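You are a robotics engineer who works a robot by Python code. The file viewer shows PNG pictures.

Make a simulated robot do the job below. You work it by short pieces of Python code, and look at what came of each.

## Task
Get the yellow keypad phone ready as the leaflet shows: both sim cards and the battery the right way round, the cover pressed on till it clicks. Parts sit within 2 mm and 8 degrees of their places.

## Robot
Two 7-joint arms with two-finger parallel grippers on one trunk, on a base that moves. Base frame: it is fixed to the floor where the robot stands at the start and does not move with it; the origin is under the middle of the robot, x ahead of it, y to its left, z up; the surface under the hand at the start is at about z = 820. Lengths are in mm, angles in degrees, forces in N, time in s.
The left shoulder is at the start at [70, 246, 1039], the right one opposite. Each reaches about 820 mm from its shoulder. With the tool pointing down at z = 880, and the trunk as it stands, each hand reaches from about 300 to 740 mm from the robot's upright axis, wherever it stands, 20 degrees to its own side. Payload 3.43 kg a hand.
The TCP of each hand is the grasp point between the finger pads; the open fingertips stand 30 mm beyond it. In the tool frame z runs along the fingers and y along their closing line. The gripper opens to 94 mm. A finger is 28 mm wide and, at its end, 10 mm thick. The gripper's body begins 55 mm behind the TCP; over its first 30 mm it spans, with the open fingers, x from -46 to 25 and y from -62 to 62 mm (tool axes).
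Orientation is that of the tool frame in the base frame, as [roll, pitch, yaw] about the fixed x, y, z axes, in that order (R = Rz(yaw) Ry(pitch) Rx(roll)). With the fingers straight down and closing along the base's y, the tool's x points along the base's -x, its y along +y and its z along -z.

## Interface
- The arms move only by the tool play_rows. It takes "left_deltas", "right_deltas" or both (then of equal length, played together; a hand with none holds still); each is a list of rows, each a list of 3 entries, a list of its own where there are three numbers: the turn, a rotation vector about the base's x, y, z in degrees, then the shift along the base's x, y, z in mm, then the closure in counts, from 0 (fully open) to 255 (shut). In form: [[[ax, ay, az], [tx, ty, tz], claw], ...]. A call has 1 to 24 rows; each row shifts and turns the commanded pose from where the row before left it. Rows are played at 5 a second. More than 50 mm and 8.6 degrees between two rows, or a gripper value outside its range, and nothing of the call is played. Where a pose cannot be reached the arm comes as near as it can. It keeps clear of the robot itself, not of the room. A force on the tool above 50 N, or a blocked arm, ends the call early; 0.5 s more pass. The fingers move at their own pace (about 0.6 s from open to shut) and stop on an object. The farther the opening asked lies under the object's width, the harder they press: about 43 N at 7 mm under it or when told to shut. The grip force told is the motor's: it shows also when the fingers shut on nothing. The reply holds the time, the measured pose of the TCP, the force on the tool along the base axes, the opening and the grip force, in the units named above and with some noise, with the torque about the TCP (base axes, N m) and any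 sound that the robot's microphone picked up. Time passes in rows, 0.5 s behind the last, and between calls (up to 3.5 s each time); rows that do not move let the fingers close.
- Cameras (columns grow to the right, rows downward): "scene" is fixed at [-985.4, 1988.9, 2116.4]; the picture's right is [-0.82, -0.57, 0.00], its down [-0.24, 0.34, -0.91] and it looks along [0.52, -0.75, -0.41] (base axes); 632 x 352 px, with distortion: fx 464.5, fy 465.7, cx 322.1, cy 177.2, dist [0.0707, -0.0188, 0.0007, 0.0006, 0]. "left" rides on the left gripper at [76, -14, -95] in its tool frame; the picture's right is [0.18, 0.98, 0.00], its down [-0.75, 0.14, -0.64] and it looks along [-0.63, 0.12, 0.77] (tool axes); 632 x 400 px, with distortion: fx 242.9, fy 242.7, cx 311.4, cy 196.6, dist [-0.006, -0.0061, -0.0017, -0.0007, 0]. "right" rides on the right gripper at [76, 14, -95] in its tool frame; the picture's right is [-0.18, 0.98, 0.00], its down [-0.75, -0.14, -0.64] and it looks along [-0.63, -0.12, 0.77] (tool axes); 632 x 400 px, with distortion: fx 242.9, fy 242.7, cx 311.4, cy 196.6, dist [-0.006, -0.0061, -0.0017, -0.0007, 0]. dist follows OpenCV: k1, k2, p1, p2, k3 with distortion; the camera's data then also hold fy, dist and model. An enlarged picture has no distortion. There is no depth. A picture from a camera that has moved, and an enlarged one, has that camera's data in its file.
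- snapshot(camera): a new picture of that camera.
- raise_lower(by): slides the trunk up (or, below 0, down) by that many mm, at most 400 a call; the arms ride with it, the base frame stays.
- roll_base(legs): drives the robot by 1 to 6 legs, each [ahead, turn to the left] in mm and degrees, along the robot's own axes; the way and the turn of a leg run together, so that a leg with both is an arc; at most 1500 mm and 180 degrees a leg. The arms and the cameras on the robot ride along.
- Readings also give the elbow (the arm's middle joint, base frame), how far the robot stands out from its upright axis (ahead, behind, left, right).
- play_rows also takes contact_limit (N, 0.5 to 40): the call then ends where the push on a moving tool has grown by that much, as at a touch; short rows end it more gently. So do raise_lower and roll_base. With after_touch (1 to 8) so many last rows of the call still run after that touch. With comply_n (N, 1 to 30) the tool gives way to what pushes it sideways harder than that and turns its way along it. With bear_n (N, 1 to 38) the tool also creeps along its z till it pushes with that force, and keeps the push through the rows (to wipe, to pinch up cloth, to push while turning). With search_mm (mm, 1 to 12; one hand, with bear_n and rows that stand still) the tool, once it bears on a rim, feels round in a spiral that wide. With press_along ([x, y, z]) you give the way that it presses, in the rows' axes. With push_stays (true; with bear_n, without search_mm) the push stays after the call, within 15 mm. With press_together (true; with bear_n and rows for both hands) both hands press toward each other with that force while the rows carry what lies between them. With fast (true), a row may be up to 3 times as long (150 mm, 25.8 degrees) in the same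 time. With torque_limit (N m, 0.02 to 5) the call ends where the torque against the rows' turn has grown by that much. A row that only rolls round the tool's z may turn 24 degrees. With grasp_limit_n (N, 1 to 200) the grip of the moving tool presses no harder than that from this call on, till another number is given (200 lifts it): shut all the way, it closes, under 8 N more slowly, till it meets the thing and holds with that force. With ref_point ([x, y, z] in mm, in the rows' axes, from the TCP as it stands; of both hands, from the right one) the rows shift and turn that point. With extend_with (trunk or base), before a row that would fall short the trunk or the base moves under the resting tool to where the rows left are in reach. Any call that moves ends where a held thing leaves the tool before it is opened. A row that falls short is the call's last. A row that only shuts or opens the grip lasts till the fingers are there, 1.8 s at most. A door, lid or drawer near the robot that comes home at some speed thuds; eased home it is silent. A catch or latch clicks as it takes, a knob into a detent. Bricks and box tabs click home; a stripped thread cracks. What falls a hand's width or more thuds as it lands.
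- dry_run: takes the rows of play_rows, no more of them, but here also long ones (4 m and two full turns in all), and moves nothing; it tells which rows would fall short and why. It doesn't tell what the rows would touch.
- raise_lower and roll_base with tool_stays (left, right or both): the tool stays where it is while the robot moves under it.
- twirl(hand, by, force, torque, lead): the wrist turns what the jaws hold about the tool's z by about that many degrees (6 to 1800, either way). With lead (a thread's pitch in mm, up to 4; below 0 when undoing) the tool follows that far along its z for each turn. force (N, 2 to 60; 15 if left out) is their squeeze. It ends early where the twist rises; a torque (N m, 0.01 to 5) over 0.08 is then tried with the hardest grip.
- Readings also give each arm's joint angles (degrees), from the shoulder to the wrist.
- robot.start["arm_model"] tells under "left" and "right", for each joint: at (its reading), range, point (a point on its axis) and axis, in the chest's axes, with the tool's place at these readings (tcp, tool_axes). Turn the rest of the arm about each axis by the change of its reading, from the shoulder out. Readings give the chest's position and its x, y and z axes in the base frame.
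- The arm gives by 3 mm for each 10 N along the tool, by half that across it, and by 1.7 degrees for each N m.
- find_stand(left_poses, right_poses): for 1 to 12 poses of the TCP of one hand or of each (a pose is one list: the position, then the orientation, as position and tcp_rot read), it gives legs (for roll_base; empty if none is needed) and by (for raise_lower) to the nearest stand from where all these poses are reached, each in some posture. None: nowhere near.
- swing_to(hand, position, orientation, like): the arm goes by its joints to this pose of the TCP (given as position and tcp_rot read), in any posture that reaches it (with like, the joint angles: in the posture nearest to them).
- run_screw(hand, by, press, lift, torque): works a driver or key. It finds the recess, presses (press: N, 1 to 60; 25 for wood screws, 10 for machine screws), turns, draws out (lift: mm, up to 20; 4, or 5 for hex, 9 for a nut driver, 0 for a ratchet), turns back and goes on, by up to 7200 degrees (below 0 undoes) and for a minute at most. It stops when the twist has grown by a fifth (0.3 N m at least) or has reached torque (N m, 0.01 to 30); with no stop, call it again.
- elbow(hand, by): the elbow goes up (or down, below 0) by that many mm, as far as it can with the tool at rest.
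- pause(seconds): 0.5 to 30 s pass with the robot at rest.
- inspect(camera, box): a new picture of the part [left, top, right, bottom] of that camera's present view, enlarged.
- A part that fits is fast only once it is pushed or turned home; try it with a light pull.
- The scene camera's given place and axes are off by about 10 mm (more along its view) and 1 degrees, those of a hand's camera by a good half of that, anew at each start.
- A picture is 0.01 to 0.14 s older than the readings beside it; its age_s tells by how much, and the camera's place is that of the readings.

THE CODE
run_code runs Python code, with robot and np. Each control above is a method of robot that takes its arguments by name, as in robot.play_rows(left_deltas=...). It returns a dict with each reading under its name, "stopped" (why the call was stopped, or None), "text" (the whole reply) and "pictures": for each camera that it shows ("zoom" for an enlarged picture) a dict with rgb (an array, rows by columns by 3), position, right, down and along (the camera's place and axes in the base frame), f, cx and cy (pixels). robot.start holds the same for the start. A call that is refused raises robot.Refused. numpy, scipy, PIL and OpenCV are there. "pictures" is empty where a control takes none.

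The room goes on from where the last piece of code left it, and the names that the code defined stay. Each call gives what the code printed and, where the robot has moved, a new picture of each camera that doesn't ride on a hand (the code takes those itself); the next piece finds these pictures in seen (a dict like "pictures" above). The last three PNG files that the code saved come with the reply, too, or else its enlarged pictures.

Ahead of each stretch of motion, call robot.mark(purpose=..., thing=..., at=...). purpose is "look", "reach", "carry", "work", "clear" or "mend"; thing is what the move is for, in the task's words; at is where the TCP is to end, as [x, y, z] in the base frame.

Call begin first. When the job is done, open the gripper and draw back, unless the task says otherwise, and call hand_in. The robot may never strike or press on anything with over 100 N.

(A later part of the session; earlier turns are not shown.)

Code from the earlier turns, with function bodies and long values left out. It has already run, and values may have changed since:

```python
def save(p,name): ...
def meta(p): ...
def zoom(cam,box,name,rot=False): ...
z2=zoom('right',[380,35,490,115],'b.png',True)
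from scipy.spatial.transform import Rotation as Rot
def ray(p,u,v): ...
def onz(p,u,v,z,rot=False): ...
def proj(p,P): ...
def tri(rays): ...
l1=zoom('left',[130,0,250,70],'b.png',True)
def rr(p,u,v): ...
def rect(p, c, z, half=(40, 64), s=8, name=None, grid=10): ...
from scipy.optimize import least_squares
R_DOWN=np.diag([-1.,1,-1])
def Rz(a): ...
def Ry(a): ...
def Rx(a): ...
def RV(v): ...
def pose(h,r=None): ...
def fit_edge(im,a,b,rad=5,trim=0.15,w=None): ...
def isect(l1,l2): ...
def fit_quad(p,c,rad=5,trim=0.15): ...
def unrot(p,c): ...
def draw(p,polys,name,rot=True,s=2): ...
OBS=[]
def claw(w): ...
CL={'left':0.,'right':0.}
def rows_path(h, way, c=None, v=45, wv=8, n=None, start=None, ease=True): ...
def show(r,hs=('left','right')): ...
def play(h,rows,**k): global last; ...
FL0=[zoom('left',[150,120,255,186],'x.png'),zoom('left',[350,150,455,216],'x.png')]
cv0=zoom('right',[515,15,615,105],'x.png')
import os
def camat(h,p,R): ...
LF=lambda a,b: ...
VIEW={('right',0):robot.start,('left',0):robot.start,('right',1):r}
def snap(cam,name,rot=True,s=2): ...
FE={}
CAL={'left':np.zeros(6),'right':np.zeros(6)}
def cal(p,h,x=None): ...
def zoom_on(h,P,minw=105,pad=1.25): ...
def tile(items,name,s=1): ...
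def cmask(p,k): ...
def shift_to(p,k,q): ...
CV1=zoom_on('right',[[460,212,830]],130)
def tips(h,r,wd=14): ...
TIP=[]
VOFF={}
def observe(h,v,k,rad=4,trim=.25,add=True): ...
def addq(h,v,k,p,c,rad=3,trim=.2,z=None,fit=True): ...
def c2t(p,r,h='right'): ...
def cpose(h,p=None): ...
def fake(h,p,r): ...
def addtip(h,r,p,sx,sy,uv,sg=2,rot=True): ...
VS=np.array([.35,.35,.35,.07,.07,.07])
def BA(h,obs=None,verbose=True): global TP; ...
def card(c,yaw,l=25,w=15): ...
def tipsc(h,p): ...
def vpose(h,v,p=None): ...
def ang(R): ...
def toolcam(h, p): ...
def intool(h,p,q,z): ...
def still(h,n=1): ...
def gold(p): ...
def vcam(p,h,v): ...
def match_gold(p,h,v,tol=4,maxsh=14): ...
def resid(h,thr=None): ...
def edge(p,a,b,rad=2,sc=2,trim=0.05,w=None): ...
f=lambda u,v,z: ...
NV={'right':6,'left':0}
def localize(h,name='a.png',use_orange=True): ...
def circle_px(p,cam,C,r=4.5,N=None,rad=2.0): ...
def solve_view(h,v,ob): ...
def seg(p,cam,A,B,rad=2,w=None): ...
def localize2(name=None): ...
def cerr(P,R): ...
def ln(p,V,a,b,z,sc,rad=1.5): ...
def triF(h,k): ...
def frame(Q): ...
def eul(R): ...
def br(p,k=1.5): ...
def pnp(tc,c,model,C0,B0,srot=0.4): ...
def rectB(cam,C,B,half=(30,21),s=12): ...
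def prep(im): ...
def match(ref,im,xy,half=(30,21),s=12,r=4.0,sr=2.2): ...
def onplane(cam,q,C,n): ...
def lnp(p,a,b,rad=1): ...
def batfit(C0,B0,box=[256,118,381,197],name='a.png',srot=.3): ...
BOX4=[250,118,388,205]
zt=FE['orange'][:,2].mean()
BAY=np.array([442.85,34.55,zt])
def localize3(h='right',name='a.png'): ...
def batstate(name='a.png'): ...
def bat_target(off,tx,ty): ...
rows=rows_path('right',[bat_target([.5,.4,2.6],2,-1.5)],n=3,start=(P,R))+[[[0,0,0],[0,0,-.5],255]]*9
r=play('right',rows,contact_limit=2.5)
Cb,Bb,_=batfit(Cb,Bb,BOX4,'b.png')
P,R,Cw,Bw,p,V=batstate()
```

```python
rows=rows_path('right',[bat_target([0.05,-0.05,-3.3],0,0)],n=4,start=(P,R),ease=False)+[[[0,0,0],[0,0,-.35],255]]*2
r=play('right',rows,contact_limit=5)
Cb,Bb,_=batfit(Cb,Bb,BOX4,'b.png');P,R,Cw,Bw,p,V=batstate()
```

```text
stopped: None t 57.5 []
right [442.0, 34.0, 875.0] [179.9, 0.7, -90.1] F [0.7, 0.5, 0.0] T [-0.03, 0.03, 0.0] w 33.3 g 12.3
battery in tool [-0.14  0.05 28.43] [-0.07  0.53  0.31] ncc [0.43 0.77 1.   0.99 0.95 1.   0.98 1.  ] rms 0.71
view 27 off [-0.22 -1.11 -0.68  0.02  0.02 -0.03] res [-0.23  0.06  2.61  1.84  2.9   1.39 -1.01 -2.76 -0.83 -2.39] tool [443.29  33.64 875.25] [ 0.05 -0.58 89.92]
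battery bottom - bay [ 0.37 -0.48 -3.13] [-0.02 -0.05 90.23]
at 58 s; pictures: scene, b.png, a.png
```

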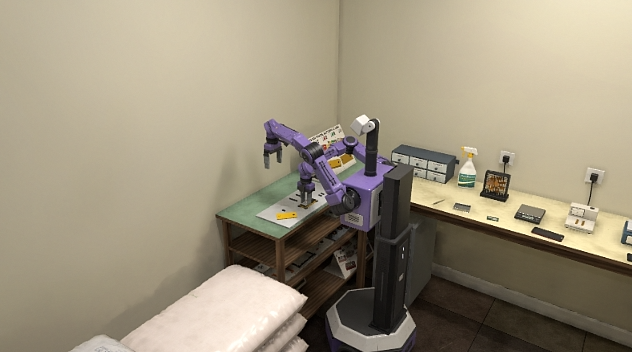

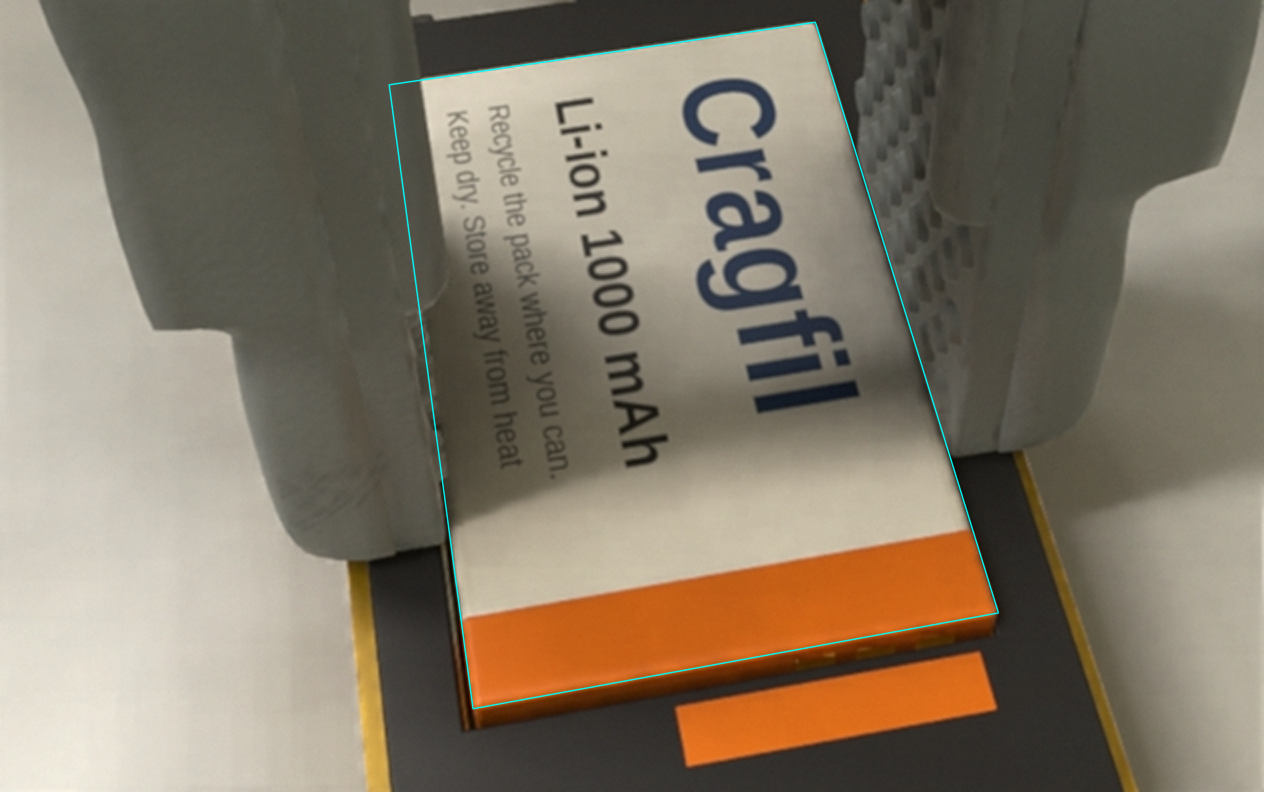

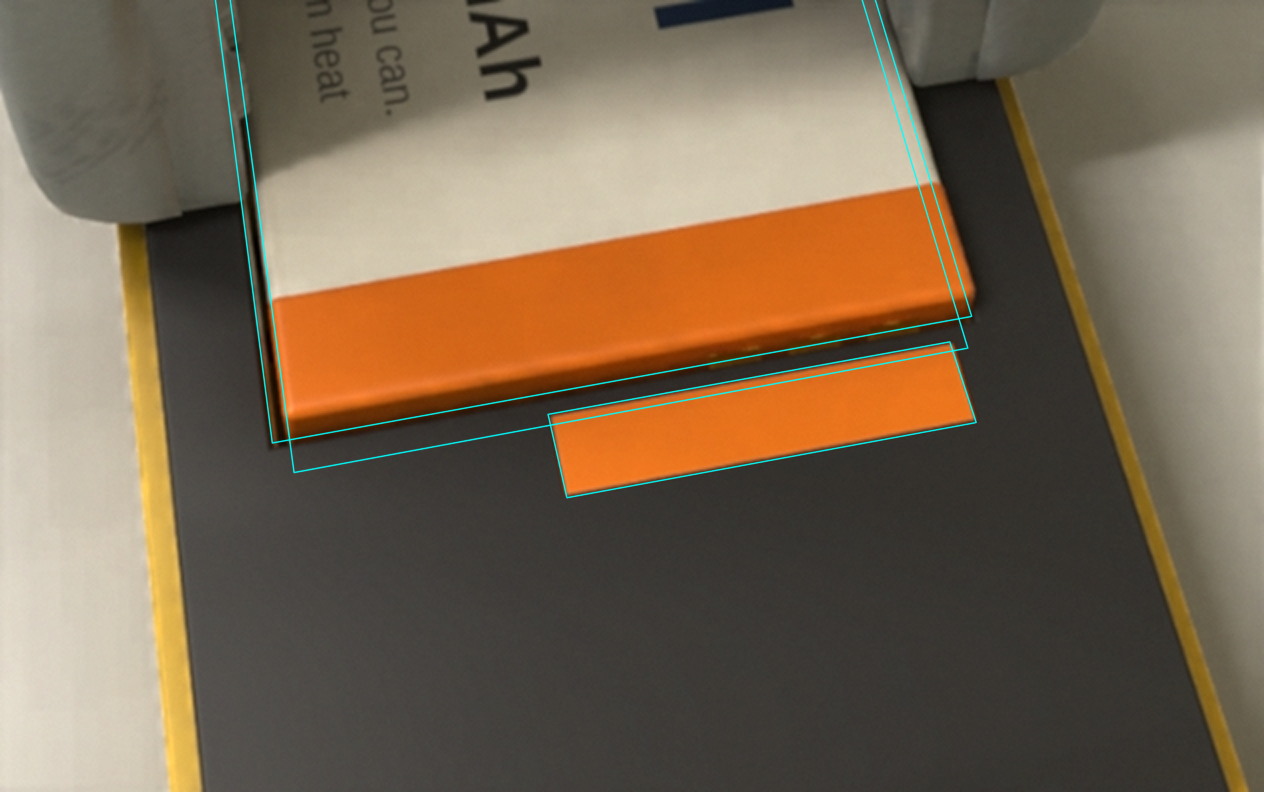

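```python
robot.mark(purpose='clear',thing='battery',at=[443,34,875])
cw=int(claw(41))
r=play('right',[[[0,0,0],[0,0,0],cw]]*3)
Cb,Bb,_=batfit(Cb+[0,0,2.5],Bb,BOX4,'b.png');P,R,Cw,Bw,p,V=batstate()
zoom('scene',[296,192,320,208],'c.png');
```

```text
stopped: None t 58.5 []
right [442.4, 34.3, 874.8] [179.7, 0.2, -90.0] F [0.5, -0.2, 0.6] T [0.01, 0.0, -0.02] w 41.2 g 0.0
battery in tool [-0.1   0.19 31.07] [-0.35  0.46  0.3 ] ncc [0.63 0.99 1.   0.99 0.97 1.   0.99 1.  ] rms 0.25
view 28 off [-0.2   0.61 -0.3  -0.01  0.03 -0.04] res [-0.33  0.05  3.04  1.97  3.11  1.93 -0.89 -2.24 -0.61 -2.08] tool [443.66  33.79 875.08] [ 0.48 -0.29 89.92]
battery bottom - bay [ 0.35 -0.52 -5.94] [ 0.12  0.17 90.23]
at 59 s; pictures: scene, b.png, a.png, c.png
```

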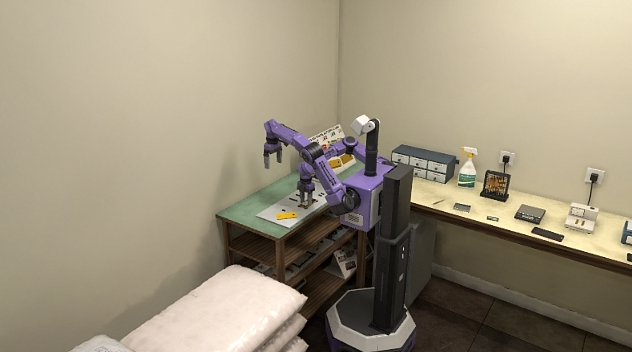

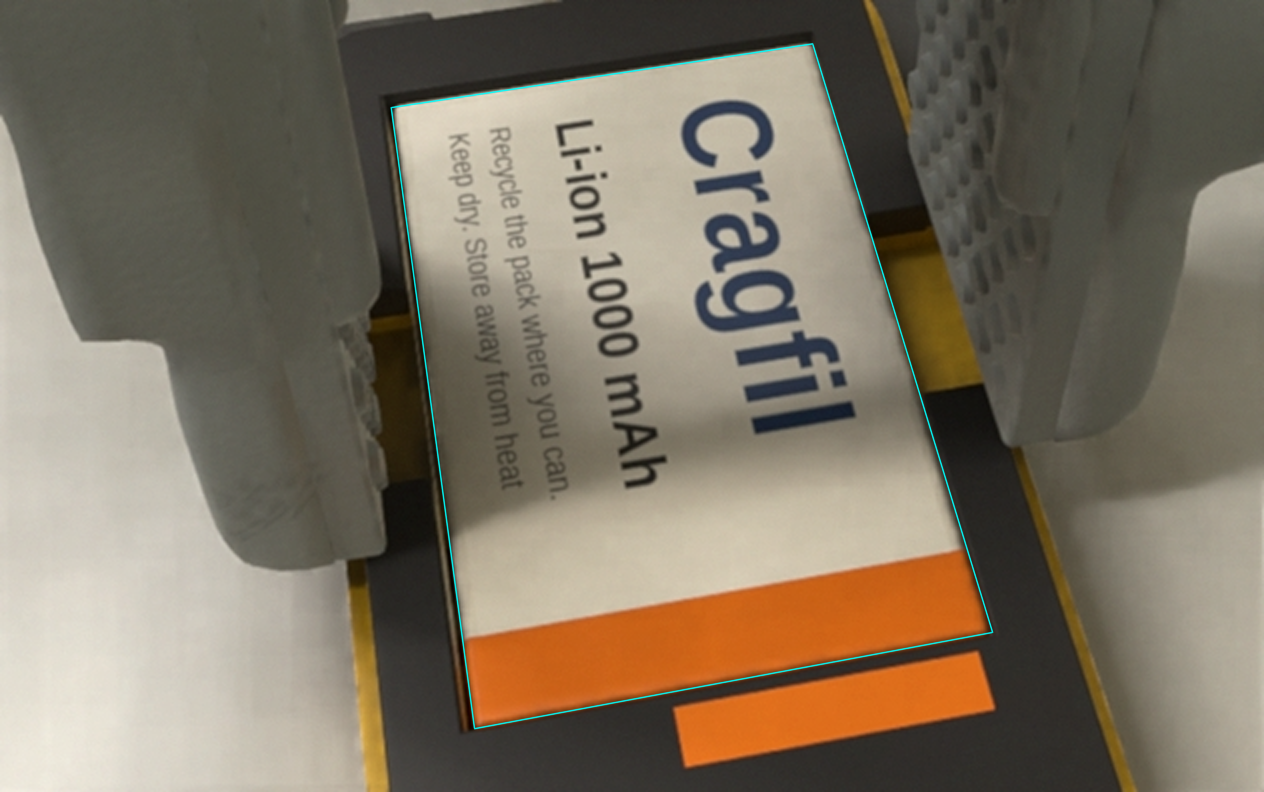

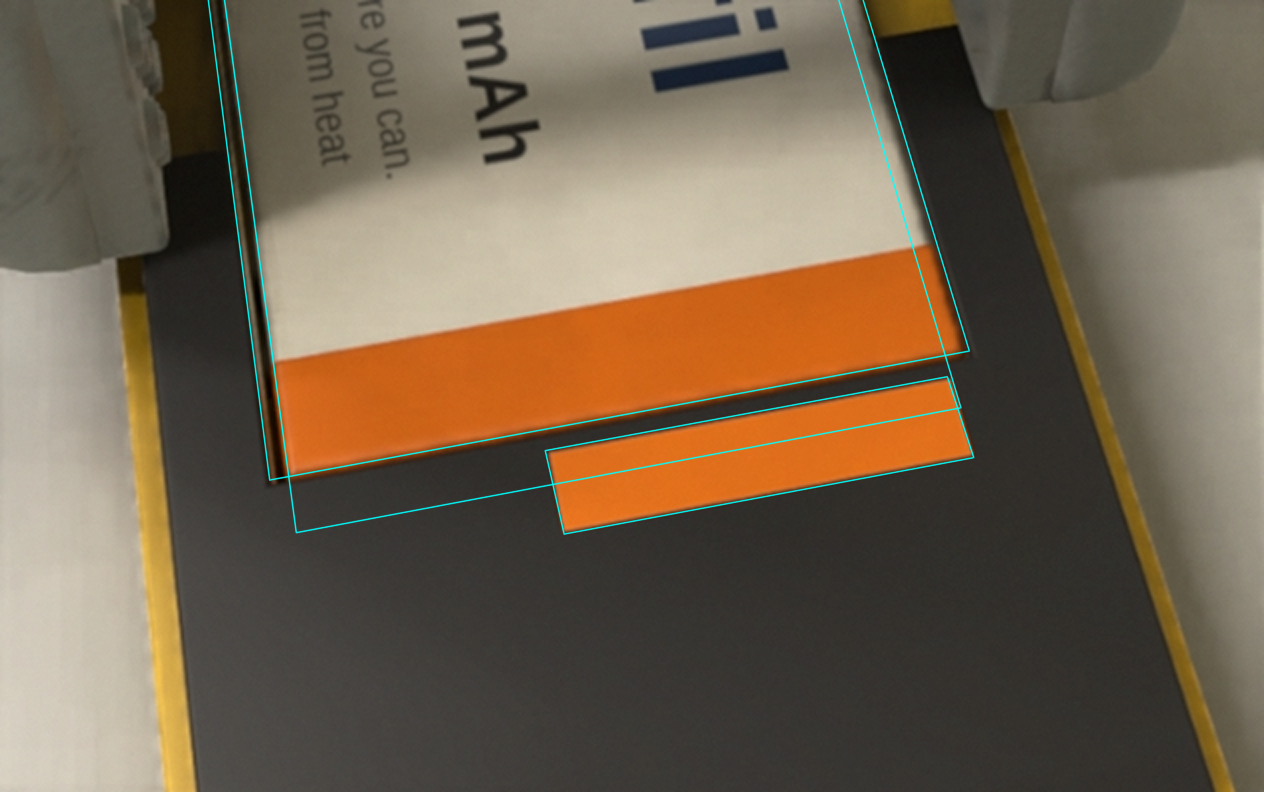

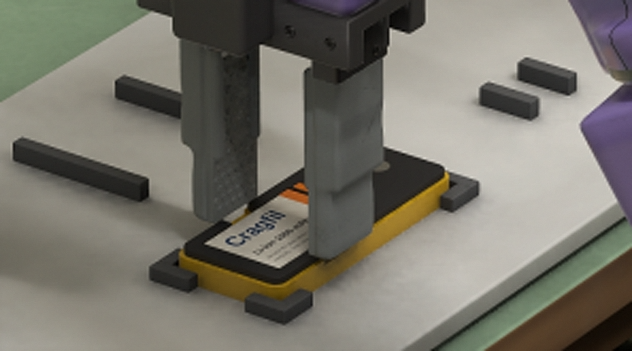

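```python
RW2=snap('right','b.png',s=1)
tile([(cv0,[]),(CV1,[])],'a.png')
zoom('scene',[276,205,304,224],'c.png');
```

```text
at 59 s; pictures: b.png, a.png, c.png
```

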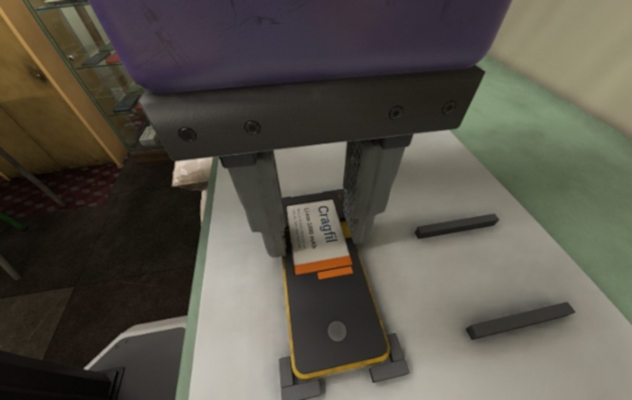

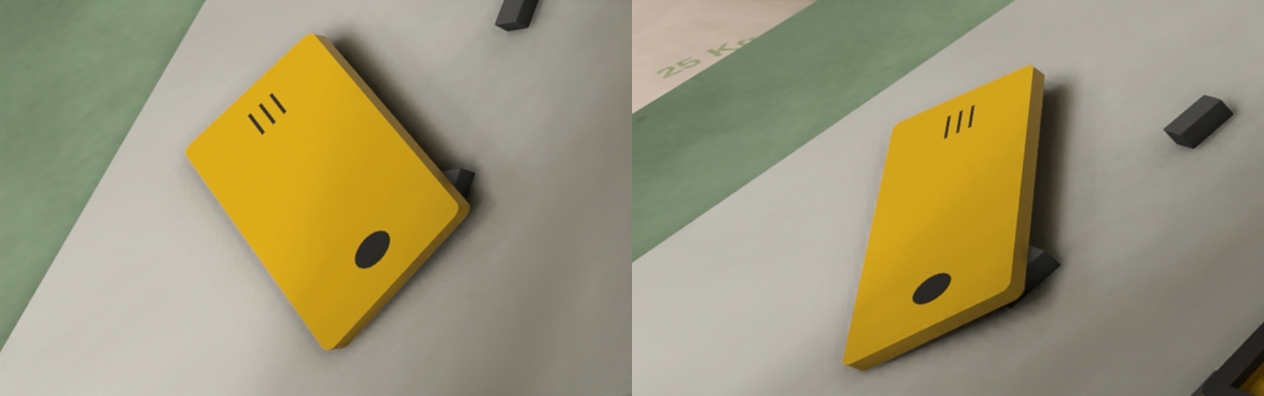

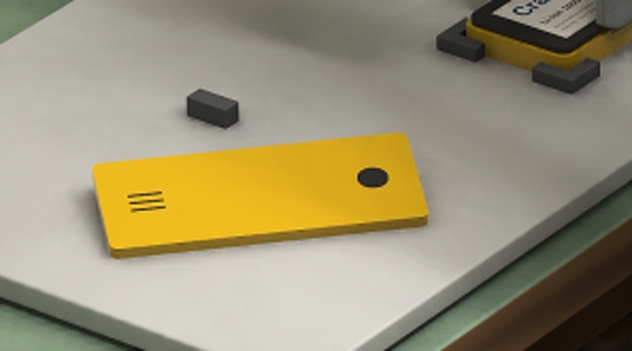

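```python
a=addq('right',0,'cover',cv0,[(327,354),(184,152),(313,31),(459,205)],3,.15,z=840)
b=addq('right',1,'cover',CV1,[(210,368),(261,127),(402,63),(381,284)],3,.15)
tile([(cv0,[a]),(CV1,[b])],'a.png')
triF('right','cover');Cc,Bc=frame(FE['cover']);print(Cc,eul(Bc))
for v_,pp,uv in[(0,cv0,(372,249)),(1,CV1,(300,288))]:
    V=vcam(pp,'right',v_);D=onplane(V,unrot(pp,uv),Cc,Bc[:,2]);q,D,r_=circle_px(pp,V,D,5.5,Bc);print('dot',(D-Cc)@Bc,r_);OBS.append(('right',v_,'cdot',pp,q));FE['cdot']=D[None]
V=vcam(z2,'right',0);rect(V,(443,16),zt,half=(32,64),s=10,name='b.png')
pe=zoom('right',[232,5,362,87],'x.png');os.remove('x.png');rect(vcam(pe,'right',28),(443,-25),zt,half=(32,25),s=14,name='c.png');
```

```text
cover [[396.68 183.24 835.55]
 [472.88 265.07 835.29]
 [507.35 232.78 843.58]
 [431.14 150.91 843.89]] [[0.08, 0.08], [0.13, 0.13], [0.1, 0.1], [0.06, 0.06]] [111.81  47.95 111.86  47.98]
[452.01 208.   839.58] [-9.98  0.14 47.05]
dot [-39.67   0.25  -0.  ] 5.503715654591414
dot [-39.47   0.33   0.  ] 5.611885434919702
at 59 s; pictures: a.png, b.png, c.png
```

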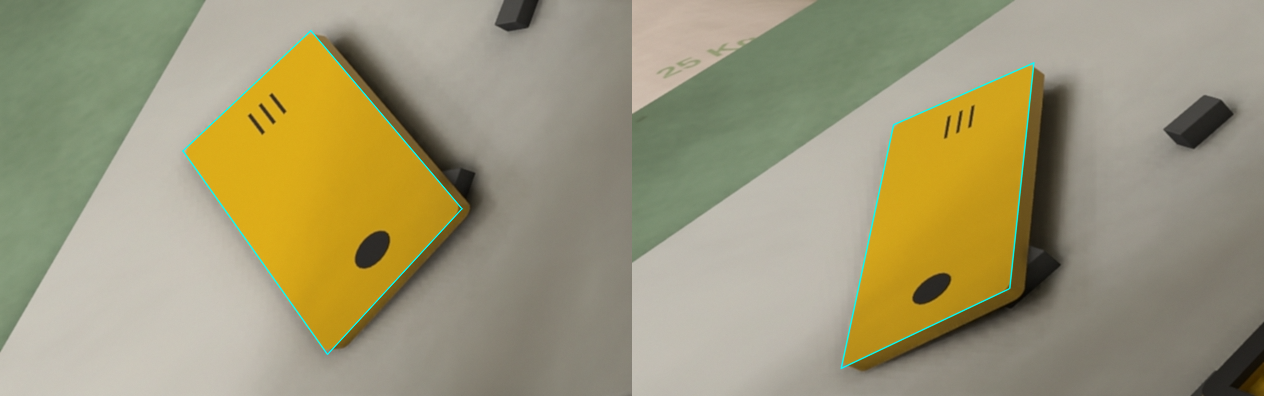

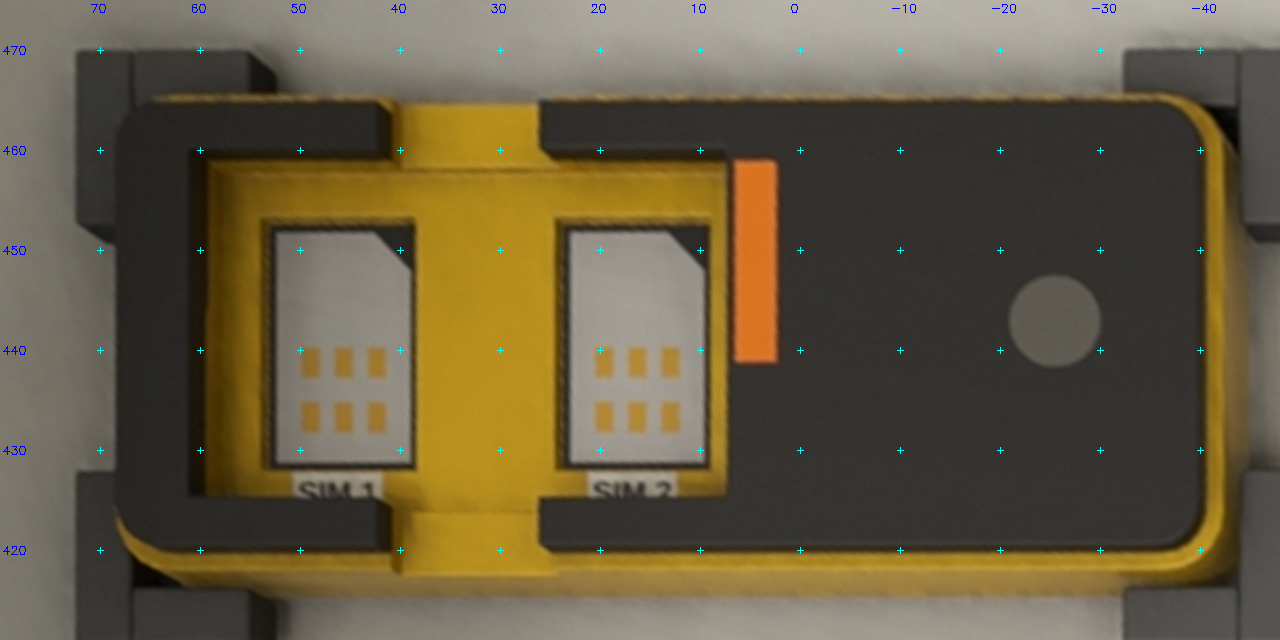

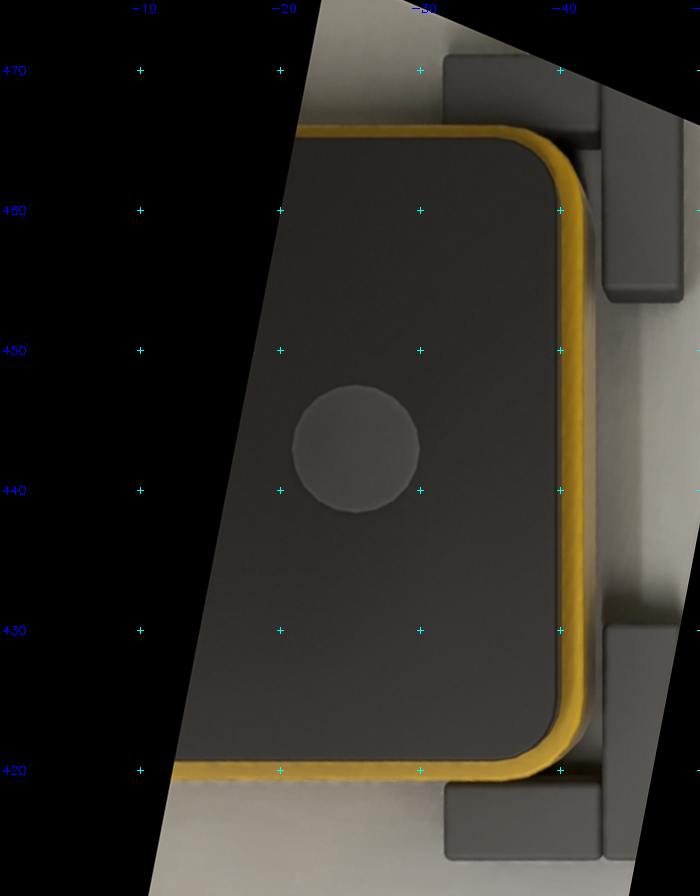

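```python
PH=np.array([442.9,14.25,zt])
Rg=Bc@R_DOWN;Pg=Cc+Bc@[0,0,28];Pp=Cc+Bc@[0,0,40]
robot.mark(purpose='reach',thing='cover',at=Pg.tolist())
rows=rows_path('right',[(P+[0,4,18],R),([447,150,902],Rz(58)@Rx(-7)@R_DOWN),(Pp,Rg)],claw(55),v=25,wv=6,start=(P,R))
for i,rw in enumerate(rows): rw[2]=int(np.interp(i,[2,6],[CL['right'],claw(54)]))
rows+=[[[0,0,0],[0,0,0],rows[-1][2]]]*2
t_=robot.dry_run(right_deltas=rows)['text'];print(len(rows),t_)
if 'every row' in t_:
    r=play('right',rows);print(Pp,cpose('right')[0],ang(cpose('right')[1]));print([l for l in r['text'].split('\n') if 'allow' in l or 'joint' in l])
    NV['right']+=1;v=NV['right']
    p=zoom_on('right',FE['cover'],140,1.12);tile([(p,[proj(cal(p,'right'),t) for t in tipsc('right',p)+[FE['cover']]])],'b.png',2)
```

```text
16 right hand would fall short: row 13, 14 (row 13: joint 2 at its end (1 is at the shoulder); short by 6.0 mm and 1.0 degrees; no clear posture reaches the last pose from here; it does with the tool turned by [15.0, 1.0, 2.0] degrees about the base axes; with extend_with the robot looks for a place from which the rows are in reach)
at 59 s; pictures: scene
```

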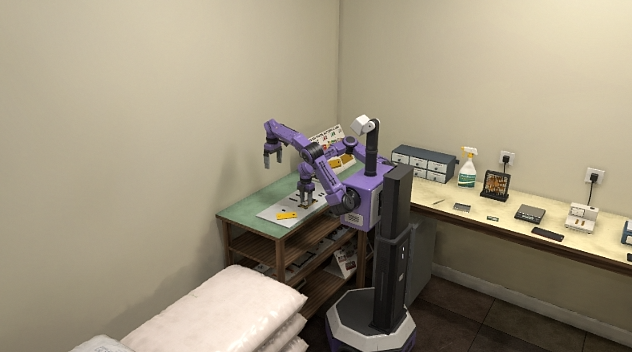

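```python
PL,RL=cpose('left')
def longrows(start,way):
    out=[];p0,R0_=start
    for p1,R1 in way: out.append([Rot.from_matrix(R1@R0_.T).as_rotvec(degrees=True).tolist(),(np.array(p1)-p0).tolist(),100]);p0,R0_=np.array(p1,float),R1
    return out
Rpark=([405,-185,915],Rz(32)@R_DOWN)
Lmid=([470,203,990],Rz(28)@Rx(-6)@R_DOWN)
wl=[Lmid,(Pp,Rg),(Pg,Rg),(Pp+[0,0,15],Rg),([443,14,895],Rz(90)@R_DOWN),([443,14,872],Rz(90)@R_DOWN),([443,-25,872],Rz(90)@R_DOWN)]
print(robot.dry_run(left_deltas=longrows((PL,RL),wl),right_deltas=longrows((P,R),[Rpark]*len(wl)))['text'])
print(np.round(proj(cal(camat('right',np.array(Rpark[0]),Rpark[1]),'right'),card(PH,90,112,48))))
print(np.round(proj(camat('left',np.array(Lmid[0]),Lmid[1]),np.r_[card(PH,90,112,48),FE['cover']])))
```

```text
every row is in reach
[[449. 200.]
 [531. 228.]
 [495. 254.]
 [417. 231.]]
[[  86. -195.]
 [ 227.  -81.]
 [ 200.  -11.]
 [  58. -129.]
 [ 366.   13.]
 [ 367.  140.]
 [ 324.  147.]
 [ 308.   24.]]
at 59 s; pictures: scene
```

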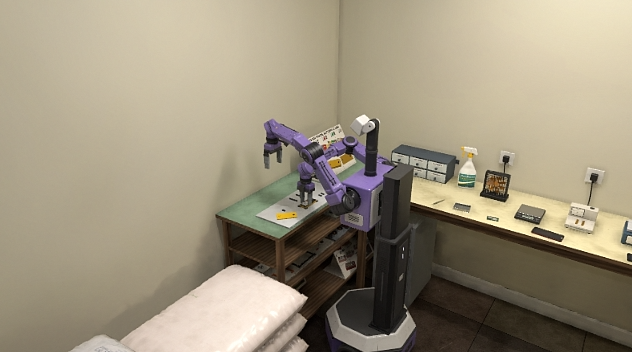

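```python
Rpark=([428,-185,915],Rz(32)@R_DOWN);Lmid=([460,203,985],Rz(28)@Rx(-6)@R_DOWN)
robot.mark(purpose='reach',thing='cover',at=Pg.tolist())
rl_=rows_path('left',[Lmid],claw(54),n=12,start=(PL,RL));rr2=rows_path('right',[(P+[0,-4,22],R),Rpark],n=12,v=30,start=(P,R))
rl_+=[[[0,0,0],[0,0,0],rl_[-1][2]]];rr2+=[[[0,0,0],[0,0,0],rr2[-1][2]]]
print(max(np.linalg.norm(x[0]) for x in rr2))
last=robot.play_rows(left_deltas=rl_,right_deltas=rr2);CL['left']=rl_[-1][2];show(last)
NV['left']=1;VIEW['left',1]=last
lc1=zoom_on('left',FE['cover'],140,1.15);FL1=robot.inspect(camera='left',box=[215,115,385,222])['pictures']['zoom']
tile([(lc1,[proj(cal(lc1,'left'),FE['cover'])]),(FL1,[]),(FL0[0],[]),(FL0[1],[])],'a.png')
pr=zoom_on('right',card(PH,90,112,48));tile([(pr,[])],'b.png',2)
```

```text
7.067215805530247
stopped: None t 61.6 []
left [459.9, 204.1, 985.9] [-173.9, 0.0, -152.1] F [-0.2, 0.6, -0.8] T [-0.04, -0.01, 0.02] w 54.0 g 0.2
right [424.6, -187.0, 912.8] [-179.9, 0.2, -148.2] F [0.9, -0.4, 1.1] T [0.04, -0.05, -0.01] w 41.2 g 0.0
at 62 s; pictures: scene, a.png, b.png
```

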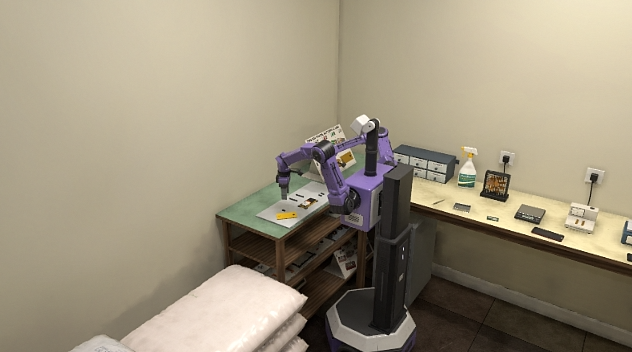

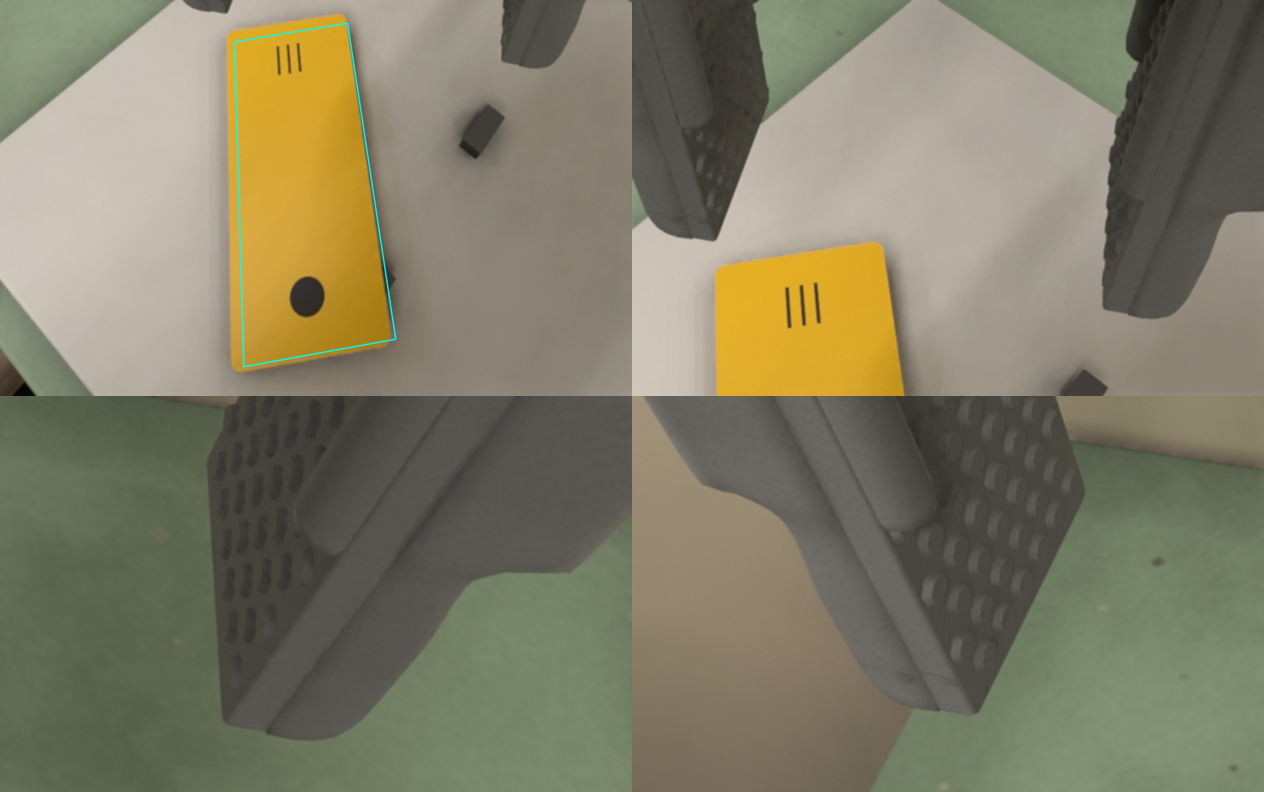

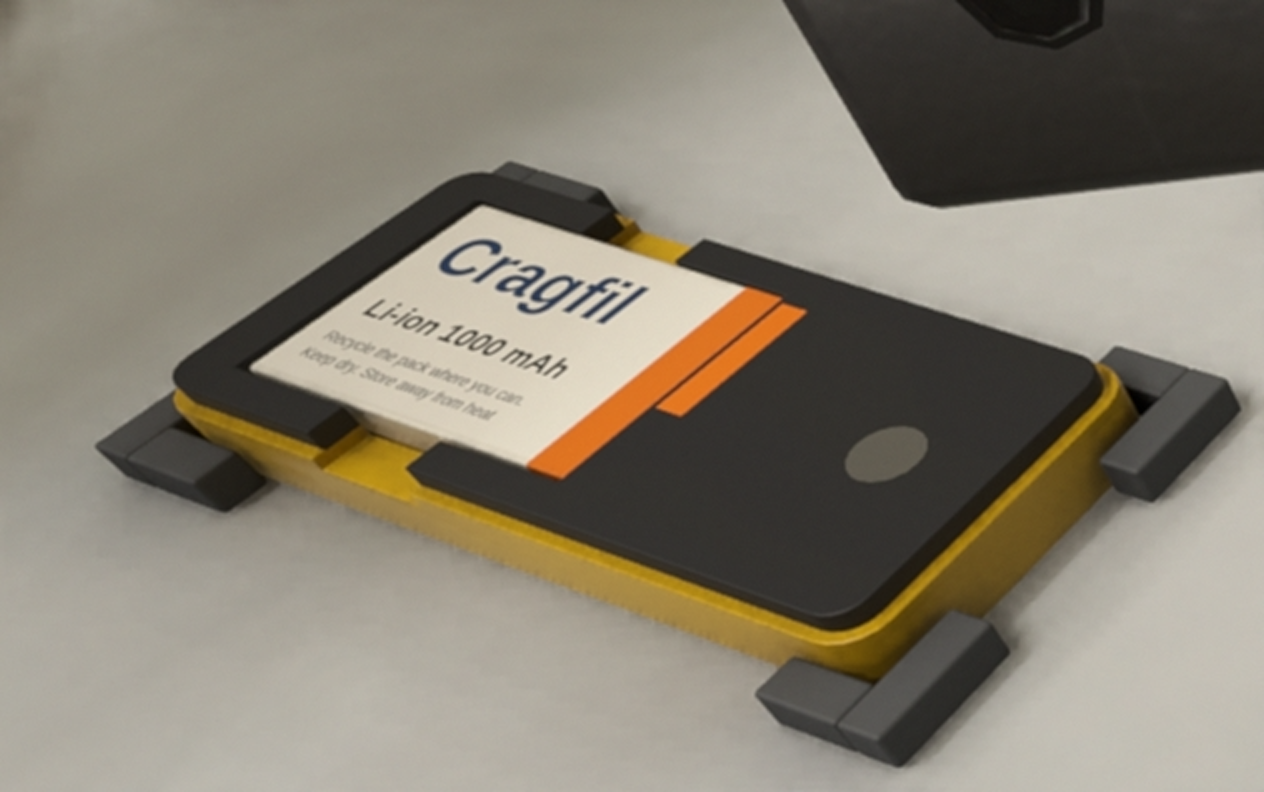

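```python
TPR=TP.copy();print(TPR)
addtip('left',robot.start,FL0[0],1,-1,(222,329));addtip('left',robot.start,FL0[0],-1,-1,(206,62),4)
addtip('left',robot.start,FL0[1],1,1,(344,321));addtip('left',robot.start,FL0[1],-1,1,(454,94),3)
addtip('left',last,FL1,1,1,(85,242),1.5);addtip('left',last,FL1,-1,1,(138,97),3);addtip('left',last,FL1,1,-1,(470,311),1.5)
V=cal(l1,'left');q=proj(V,FE['bat']);c,e=fit_quad(l1,unrot(l1,[(78,190),(297,191),(339,366),(103,362)]),3);OBS.append(('left',0,'bat',l1,c))
c,e=fit_quad(lc1,unrot(lc1,[(231,373),(227,31),(346,13),(392,345)]),3);OBS.append(('left',1,'cover',lc1,c))
def calL():
    h='left';ob=[o for o in OBS if o[0]==h];vs=sorted({o[1] for o in ob})
    def res(x):
        out=[x[:3]/[4,4,8],x[3:6]/.5,(x[6:].reshape(-1,6)/VS).ravel()]
        for _,v,f,p,c in ob:
            i=6+6*vs.index(v);e=(proj(cal(p,h,x[:6]+x[i:i+6]),FE[f])-c).ravel()/1.2;out.append(e[~np.isnan(e)])
        for hh,r,p,sx,sy,uv,sg in TIP:
            if hh==h:
                P,R=pose(h,r);out.append((proj(cal(p,h,x[:6]),P+R@[sx*TPR[0],sy*(r[h+'_width']/2+TPR[1]),30])[0]-uv)/sg)
        return np.concatenate(out)
    s=least_squares(res,np.r_[CAL[h],np.zeros(6*len(vs))],loss='soft_l1',f_scale=2);CAL[h]=s.x[:6]
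    for i,v in enumerate(vs): VOFF[h,v]=s.x[6+6*i:12+6*i]
    print('cal',s.x[:6],np.sqrt(np.diag(np.linalg.inv(s.jac.T@s.jac)))[:6]);print(s.x[6:].reshape(-1,6));print(s.fun[6+6*len(vs):])
calL();print(vpose('left',1)[0])
```

```text
[13.29  0.62 30.01]
cal [ 3.43 -5.27 10.97  0.09 -0.4  -0.66] [0.42 0.36 0.28 0.15 0.16 0.11]
[[-0.41 -0.17  0.43 -0.01 -0.   -0.02]
 [-1.69 -0.07  0.2   0.   -0.05 -0.03]]
[-1.45 -0.95  0.76 -0.76  1.24  1.17 -1.1   0.31 -0.77  0.44  0.28  0.01
  0.06 -0.45 -0.5  -0.21 -0.39 -0.65 -0.37 -2.32  0.06  1.97  0.84 -1.55
  0.63  0.73  0.47 -1.36  0.14  0.77]
[459.63 204.02 985.54]
at 62 s; pictures: none, as the robot has not moved
```

```python
P,R=vpose('left',1)
r=play('left',rows_path('left',[(Pp,Rg)],n=7,start=(P,R))+still('left',2));print(Pp,cpose('left')[0],ang(cpose('left')[1]))
NV['left']=2
lc2=zoom_on('left',FE['cover'],140,1.12);tile([(lc2,[proj(cal(lc2,'left'),t) for t in tipsc('left',lc2)+[FE['cover']]])],'b.png',2)
```

```text
stopped: None t 63.6 []
left [448.7, 211.0, 878.4] [-170.2, -0.1, -133.0] F [-0.2, 0.8, 0.0] T [0.03, -0.01, 0.0] w 54.0 g 0.0
[447.   212.8  878.97] [447.19 212.04 879.52] [-9.74  0.03 47.01]
at 64 s; pictures: scene, b.png
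```

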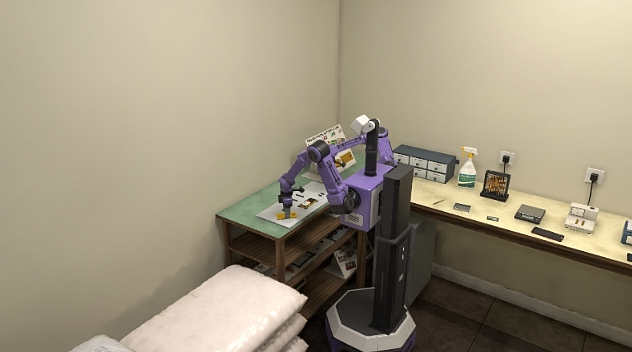

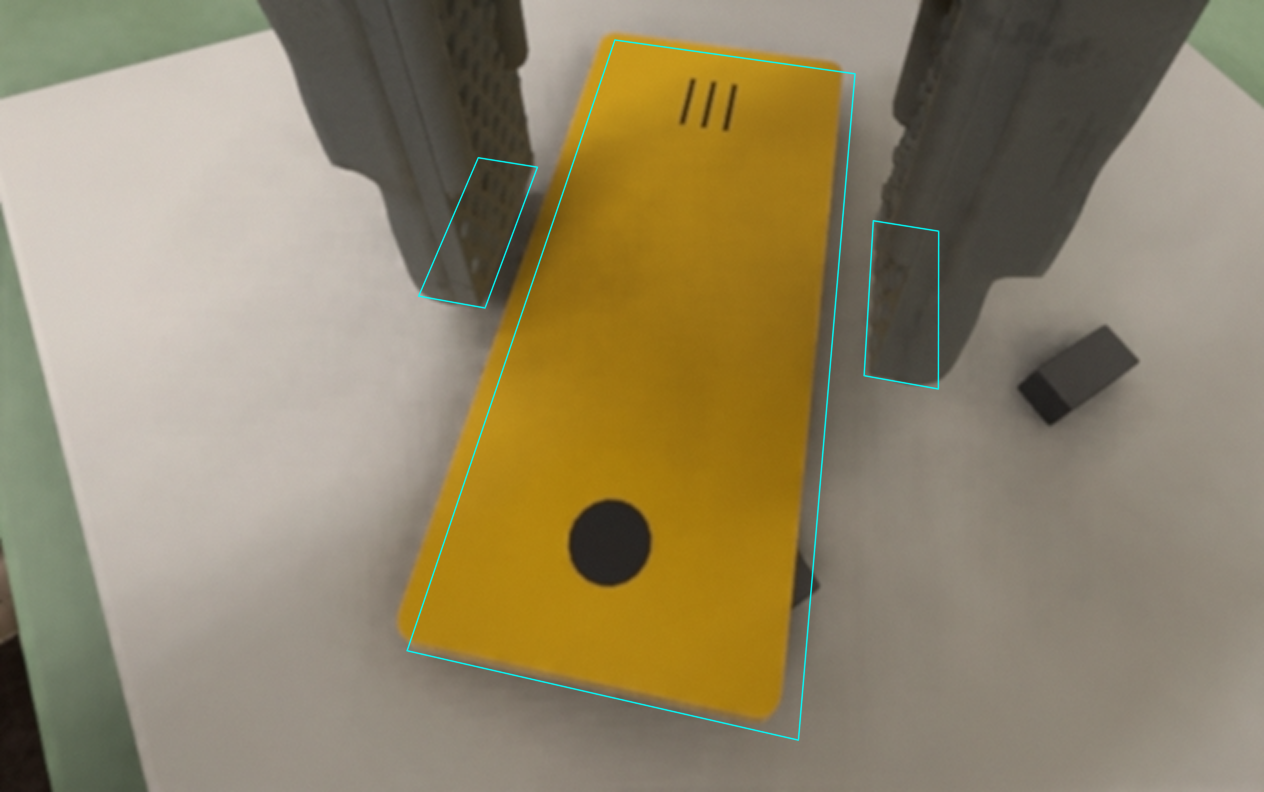

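```python
CLn,CW=111.9,47.95
SEGS=[((-CLn/2,-18),(-CLn/2,18)),((CLn/2,-18),(CLn/2,18))]+[((a,s*CW/2),(b,s*CW/2)) for s in(-1,1) for a,b in((-50,-36),(-32,-18),(36,50))]
def inside(p,q,m=8): h,w=p['rgb'].shape[:2];return (q>m).all() and (q[:,0]<w-m).all() and (q[:,1]<h-m).all()
def coverfit(C0,B0,srot=.4,name='a.png',skip=(),rads=(14,4,1.5)):
    h='left';Pn,Rn=cpose(h);W=lambda L:Pn+(C0+np.array(L,float)@B0.T)@Rn.T
    ps=[zoom_on(h,W([[a,s,0] for a in ab for s in(-26,26)]),105,1.15) for ab in((-58,-34),(-34,-14),(30,58))];ts=[toolcam(h,p) for p in ps];C1,B1=C0,B0
    for rad in rads:
        M=[]
        for i,(a,b) in enumerate(SEGS):
            if i in skip: continue
            L=np.array([[*a,0],[*b,0]])
            for t in ts:
                q=proj(t,C1+L@B1.T)
                if inside(t,q):
                    im=np.asarray(t['rgb']).astype(float);d=q[1]-q[0];n=np.array([-d[1],d[0]]);sg=np.sign((proj(t,C1)[0]-q[0])@n)
                    l=fit_edge(im,q[0],q[1],rad,0,sg*np.array([1,0,-1]));M.append((t,L,l,i));break
        def f(x):
            out=[x[3:]/srot]
            for t,L,l,_ in M:
                d=l[1]-l[0];n=np.array([-d[1],d[0]])/np.linalg.norm(d);out.append((proj(t,C0+x[:3]+L@(RV(x[3:])@B0).T)-l[0])@n/.4)
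            return np.concatenate(out)
        s=least_squares(f,np.zeros(6),loss='soft_l1');C1,B1=C0+s.x[:3],RV(s.x[3:])@B0
    print('cover in tool',C1,eul(R_DOWN@B1),[m[3] for m in M],s.fun)
    if name: tile([(t,[proj(t,C1+card([0,0,0],0,CLn,CW)@B1.T)]) for t in ts],name)
    return C1,B1,ps
Pn,Rn=cpose('left')
Ck,Bk,ps=coverfit(Rn.T@(Cc-Pn)+[-1,2,0],Rn.T@Bc);print(Pn+Rn@Ck,eul(Rn@Bk))
```

```text
cover in tool [-1.41  3.1  39.31] [-0.48 -0.12  0.07] [0, 1, 2, 3, 4, 5, 6, 7] [ 0.59 -0.55 -0.05  0.12 -0.09 -0.18  0.1   0.32 -1.08  0.45  0.02 -0.48
  0.57 -0.13 -0.11  0.14  0.04  0.05 -0.15]
[450.76 210.61 840.26] [-10.21  -0.07  47.1 ]
at 64 s; pictures: a.png
```

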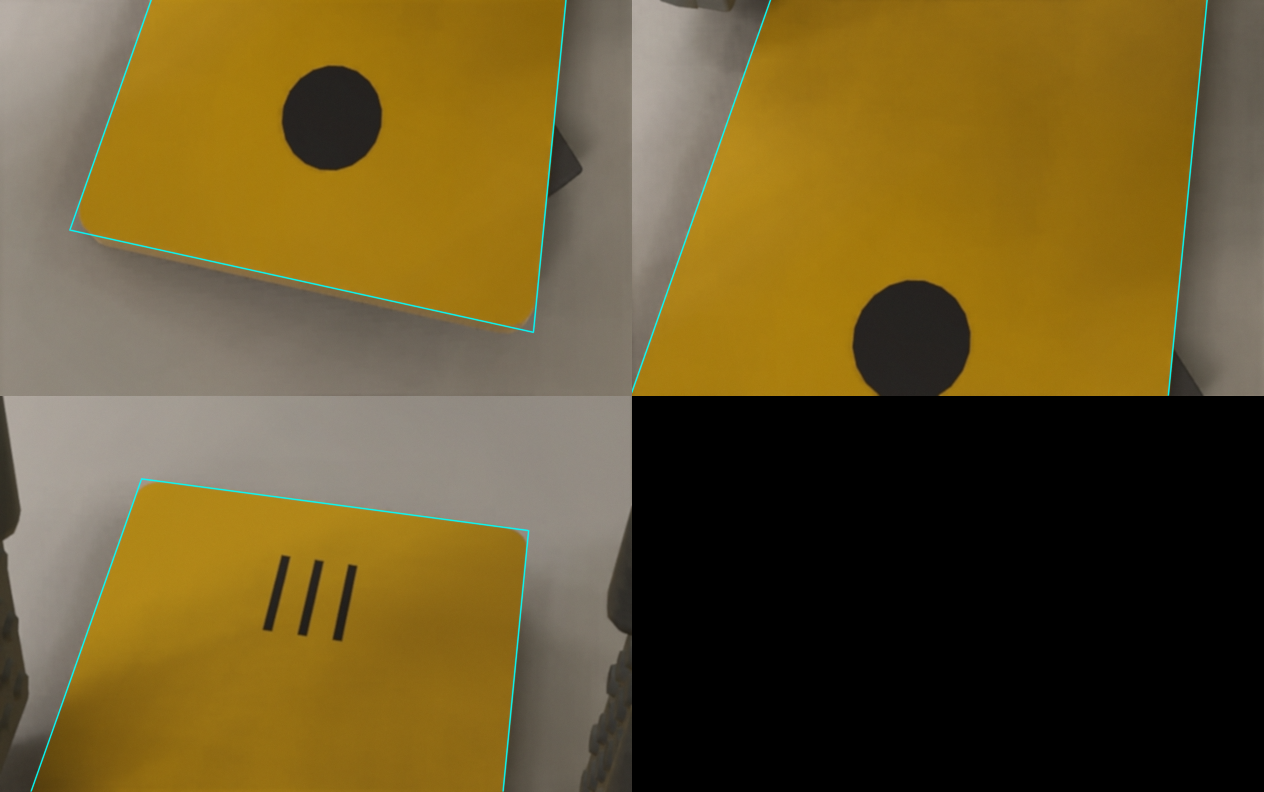

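```python
cw=int(CL['left'])
steps=[[-.8,1.7,1.5],[-.6,1.2,3],[0,0,3],[0,0,1.8],[0,0,1],[0,0,.6],[0,0,.5]]
r=play('left',[[[0,0,0],(Rn@s_).tolist(),cw] for s_ in steps]+still('left'),contact_limit=2.5)
Ck,Bk,ps=coverfit(np.array([0,0.2,28]),Bk)
zoom('scene',[276,203,304,222],'c.png');
```

```text
stopped: None t 65.4 []
left [447.6, 212.5, 867.4] [-170.3, 0.0, -133.1] F [0.9, 0.0, 1.0] T [0.02, -0.01, -0.01] w 54.0 g 0.1
cover in tool [-0.43  0.13 28.55] [-0.47 -0.    0.14] [0, 1, 2, 3, 4, 5, 6, 7] [-0.03  0.29 -0.18  0.12 -0.12 -0.03  0.02  0.25 -1.16  0.27  0.09 -0.13
  0.25 -0.06 -0.16  0.08  0.21  0.09 -0.2 ]
at 65 s; pictures: scene, a.png, c.png
```

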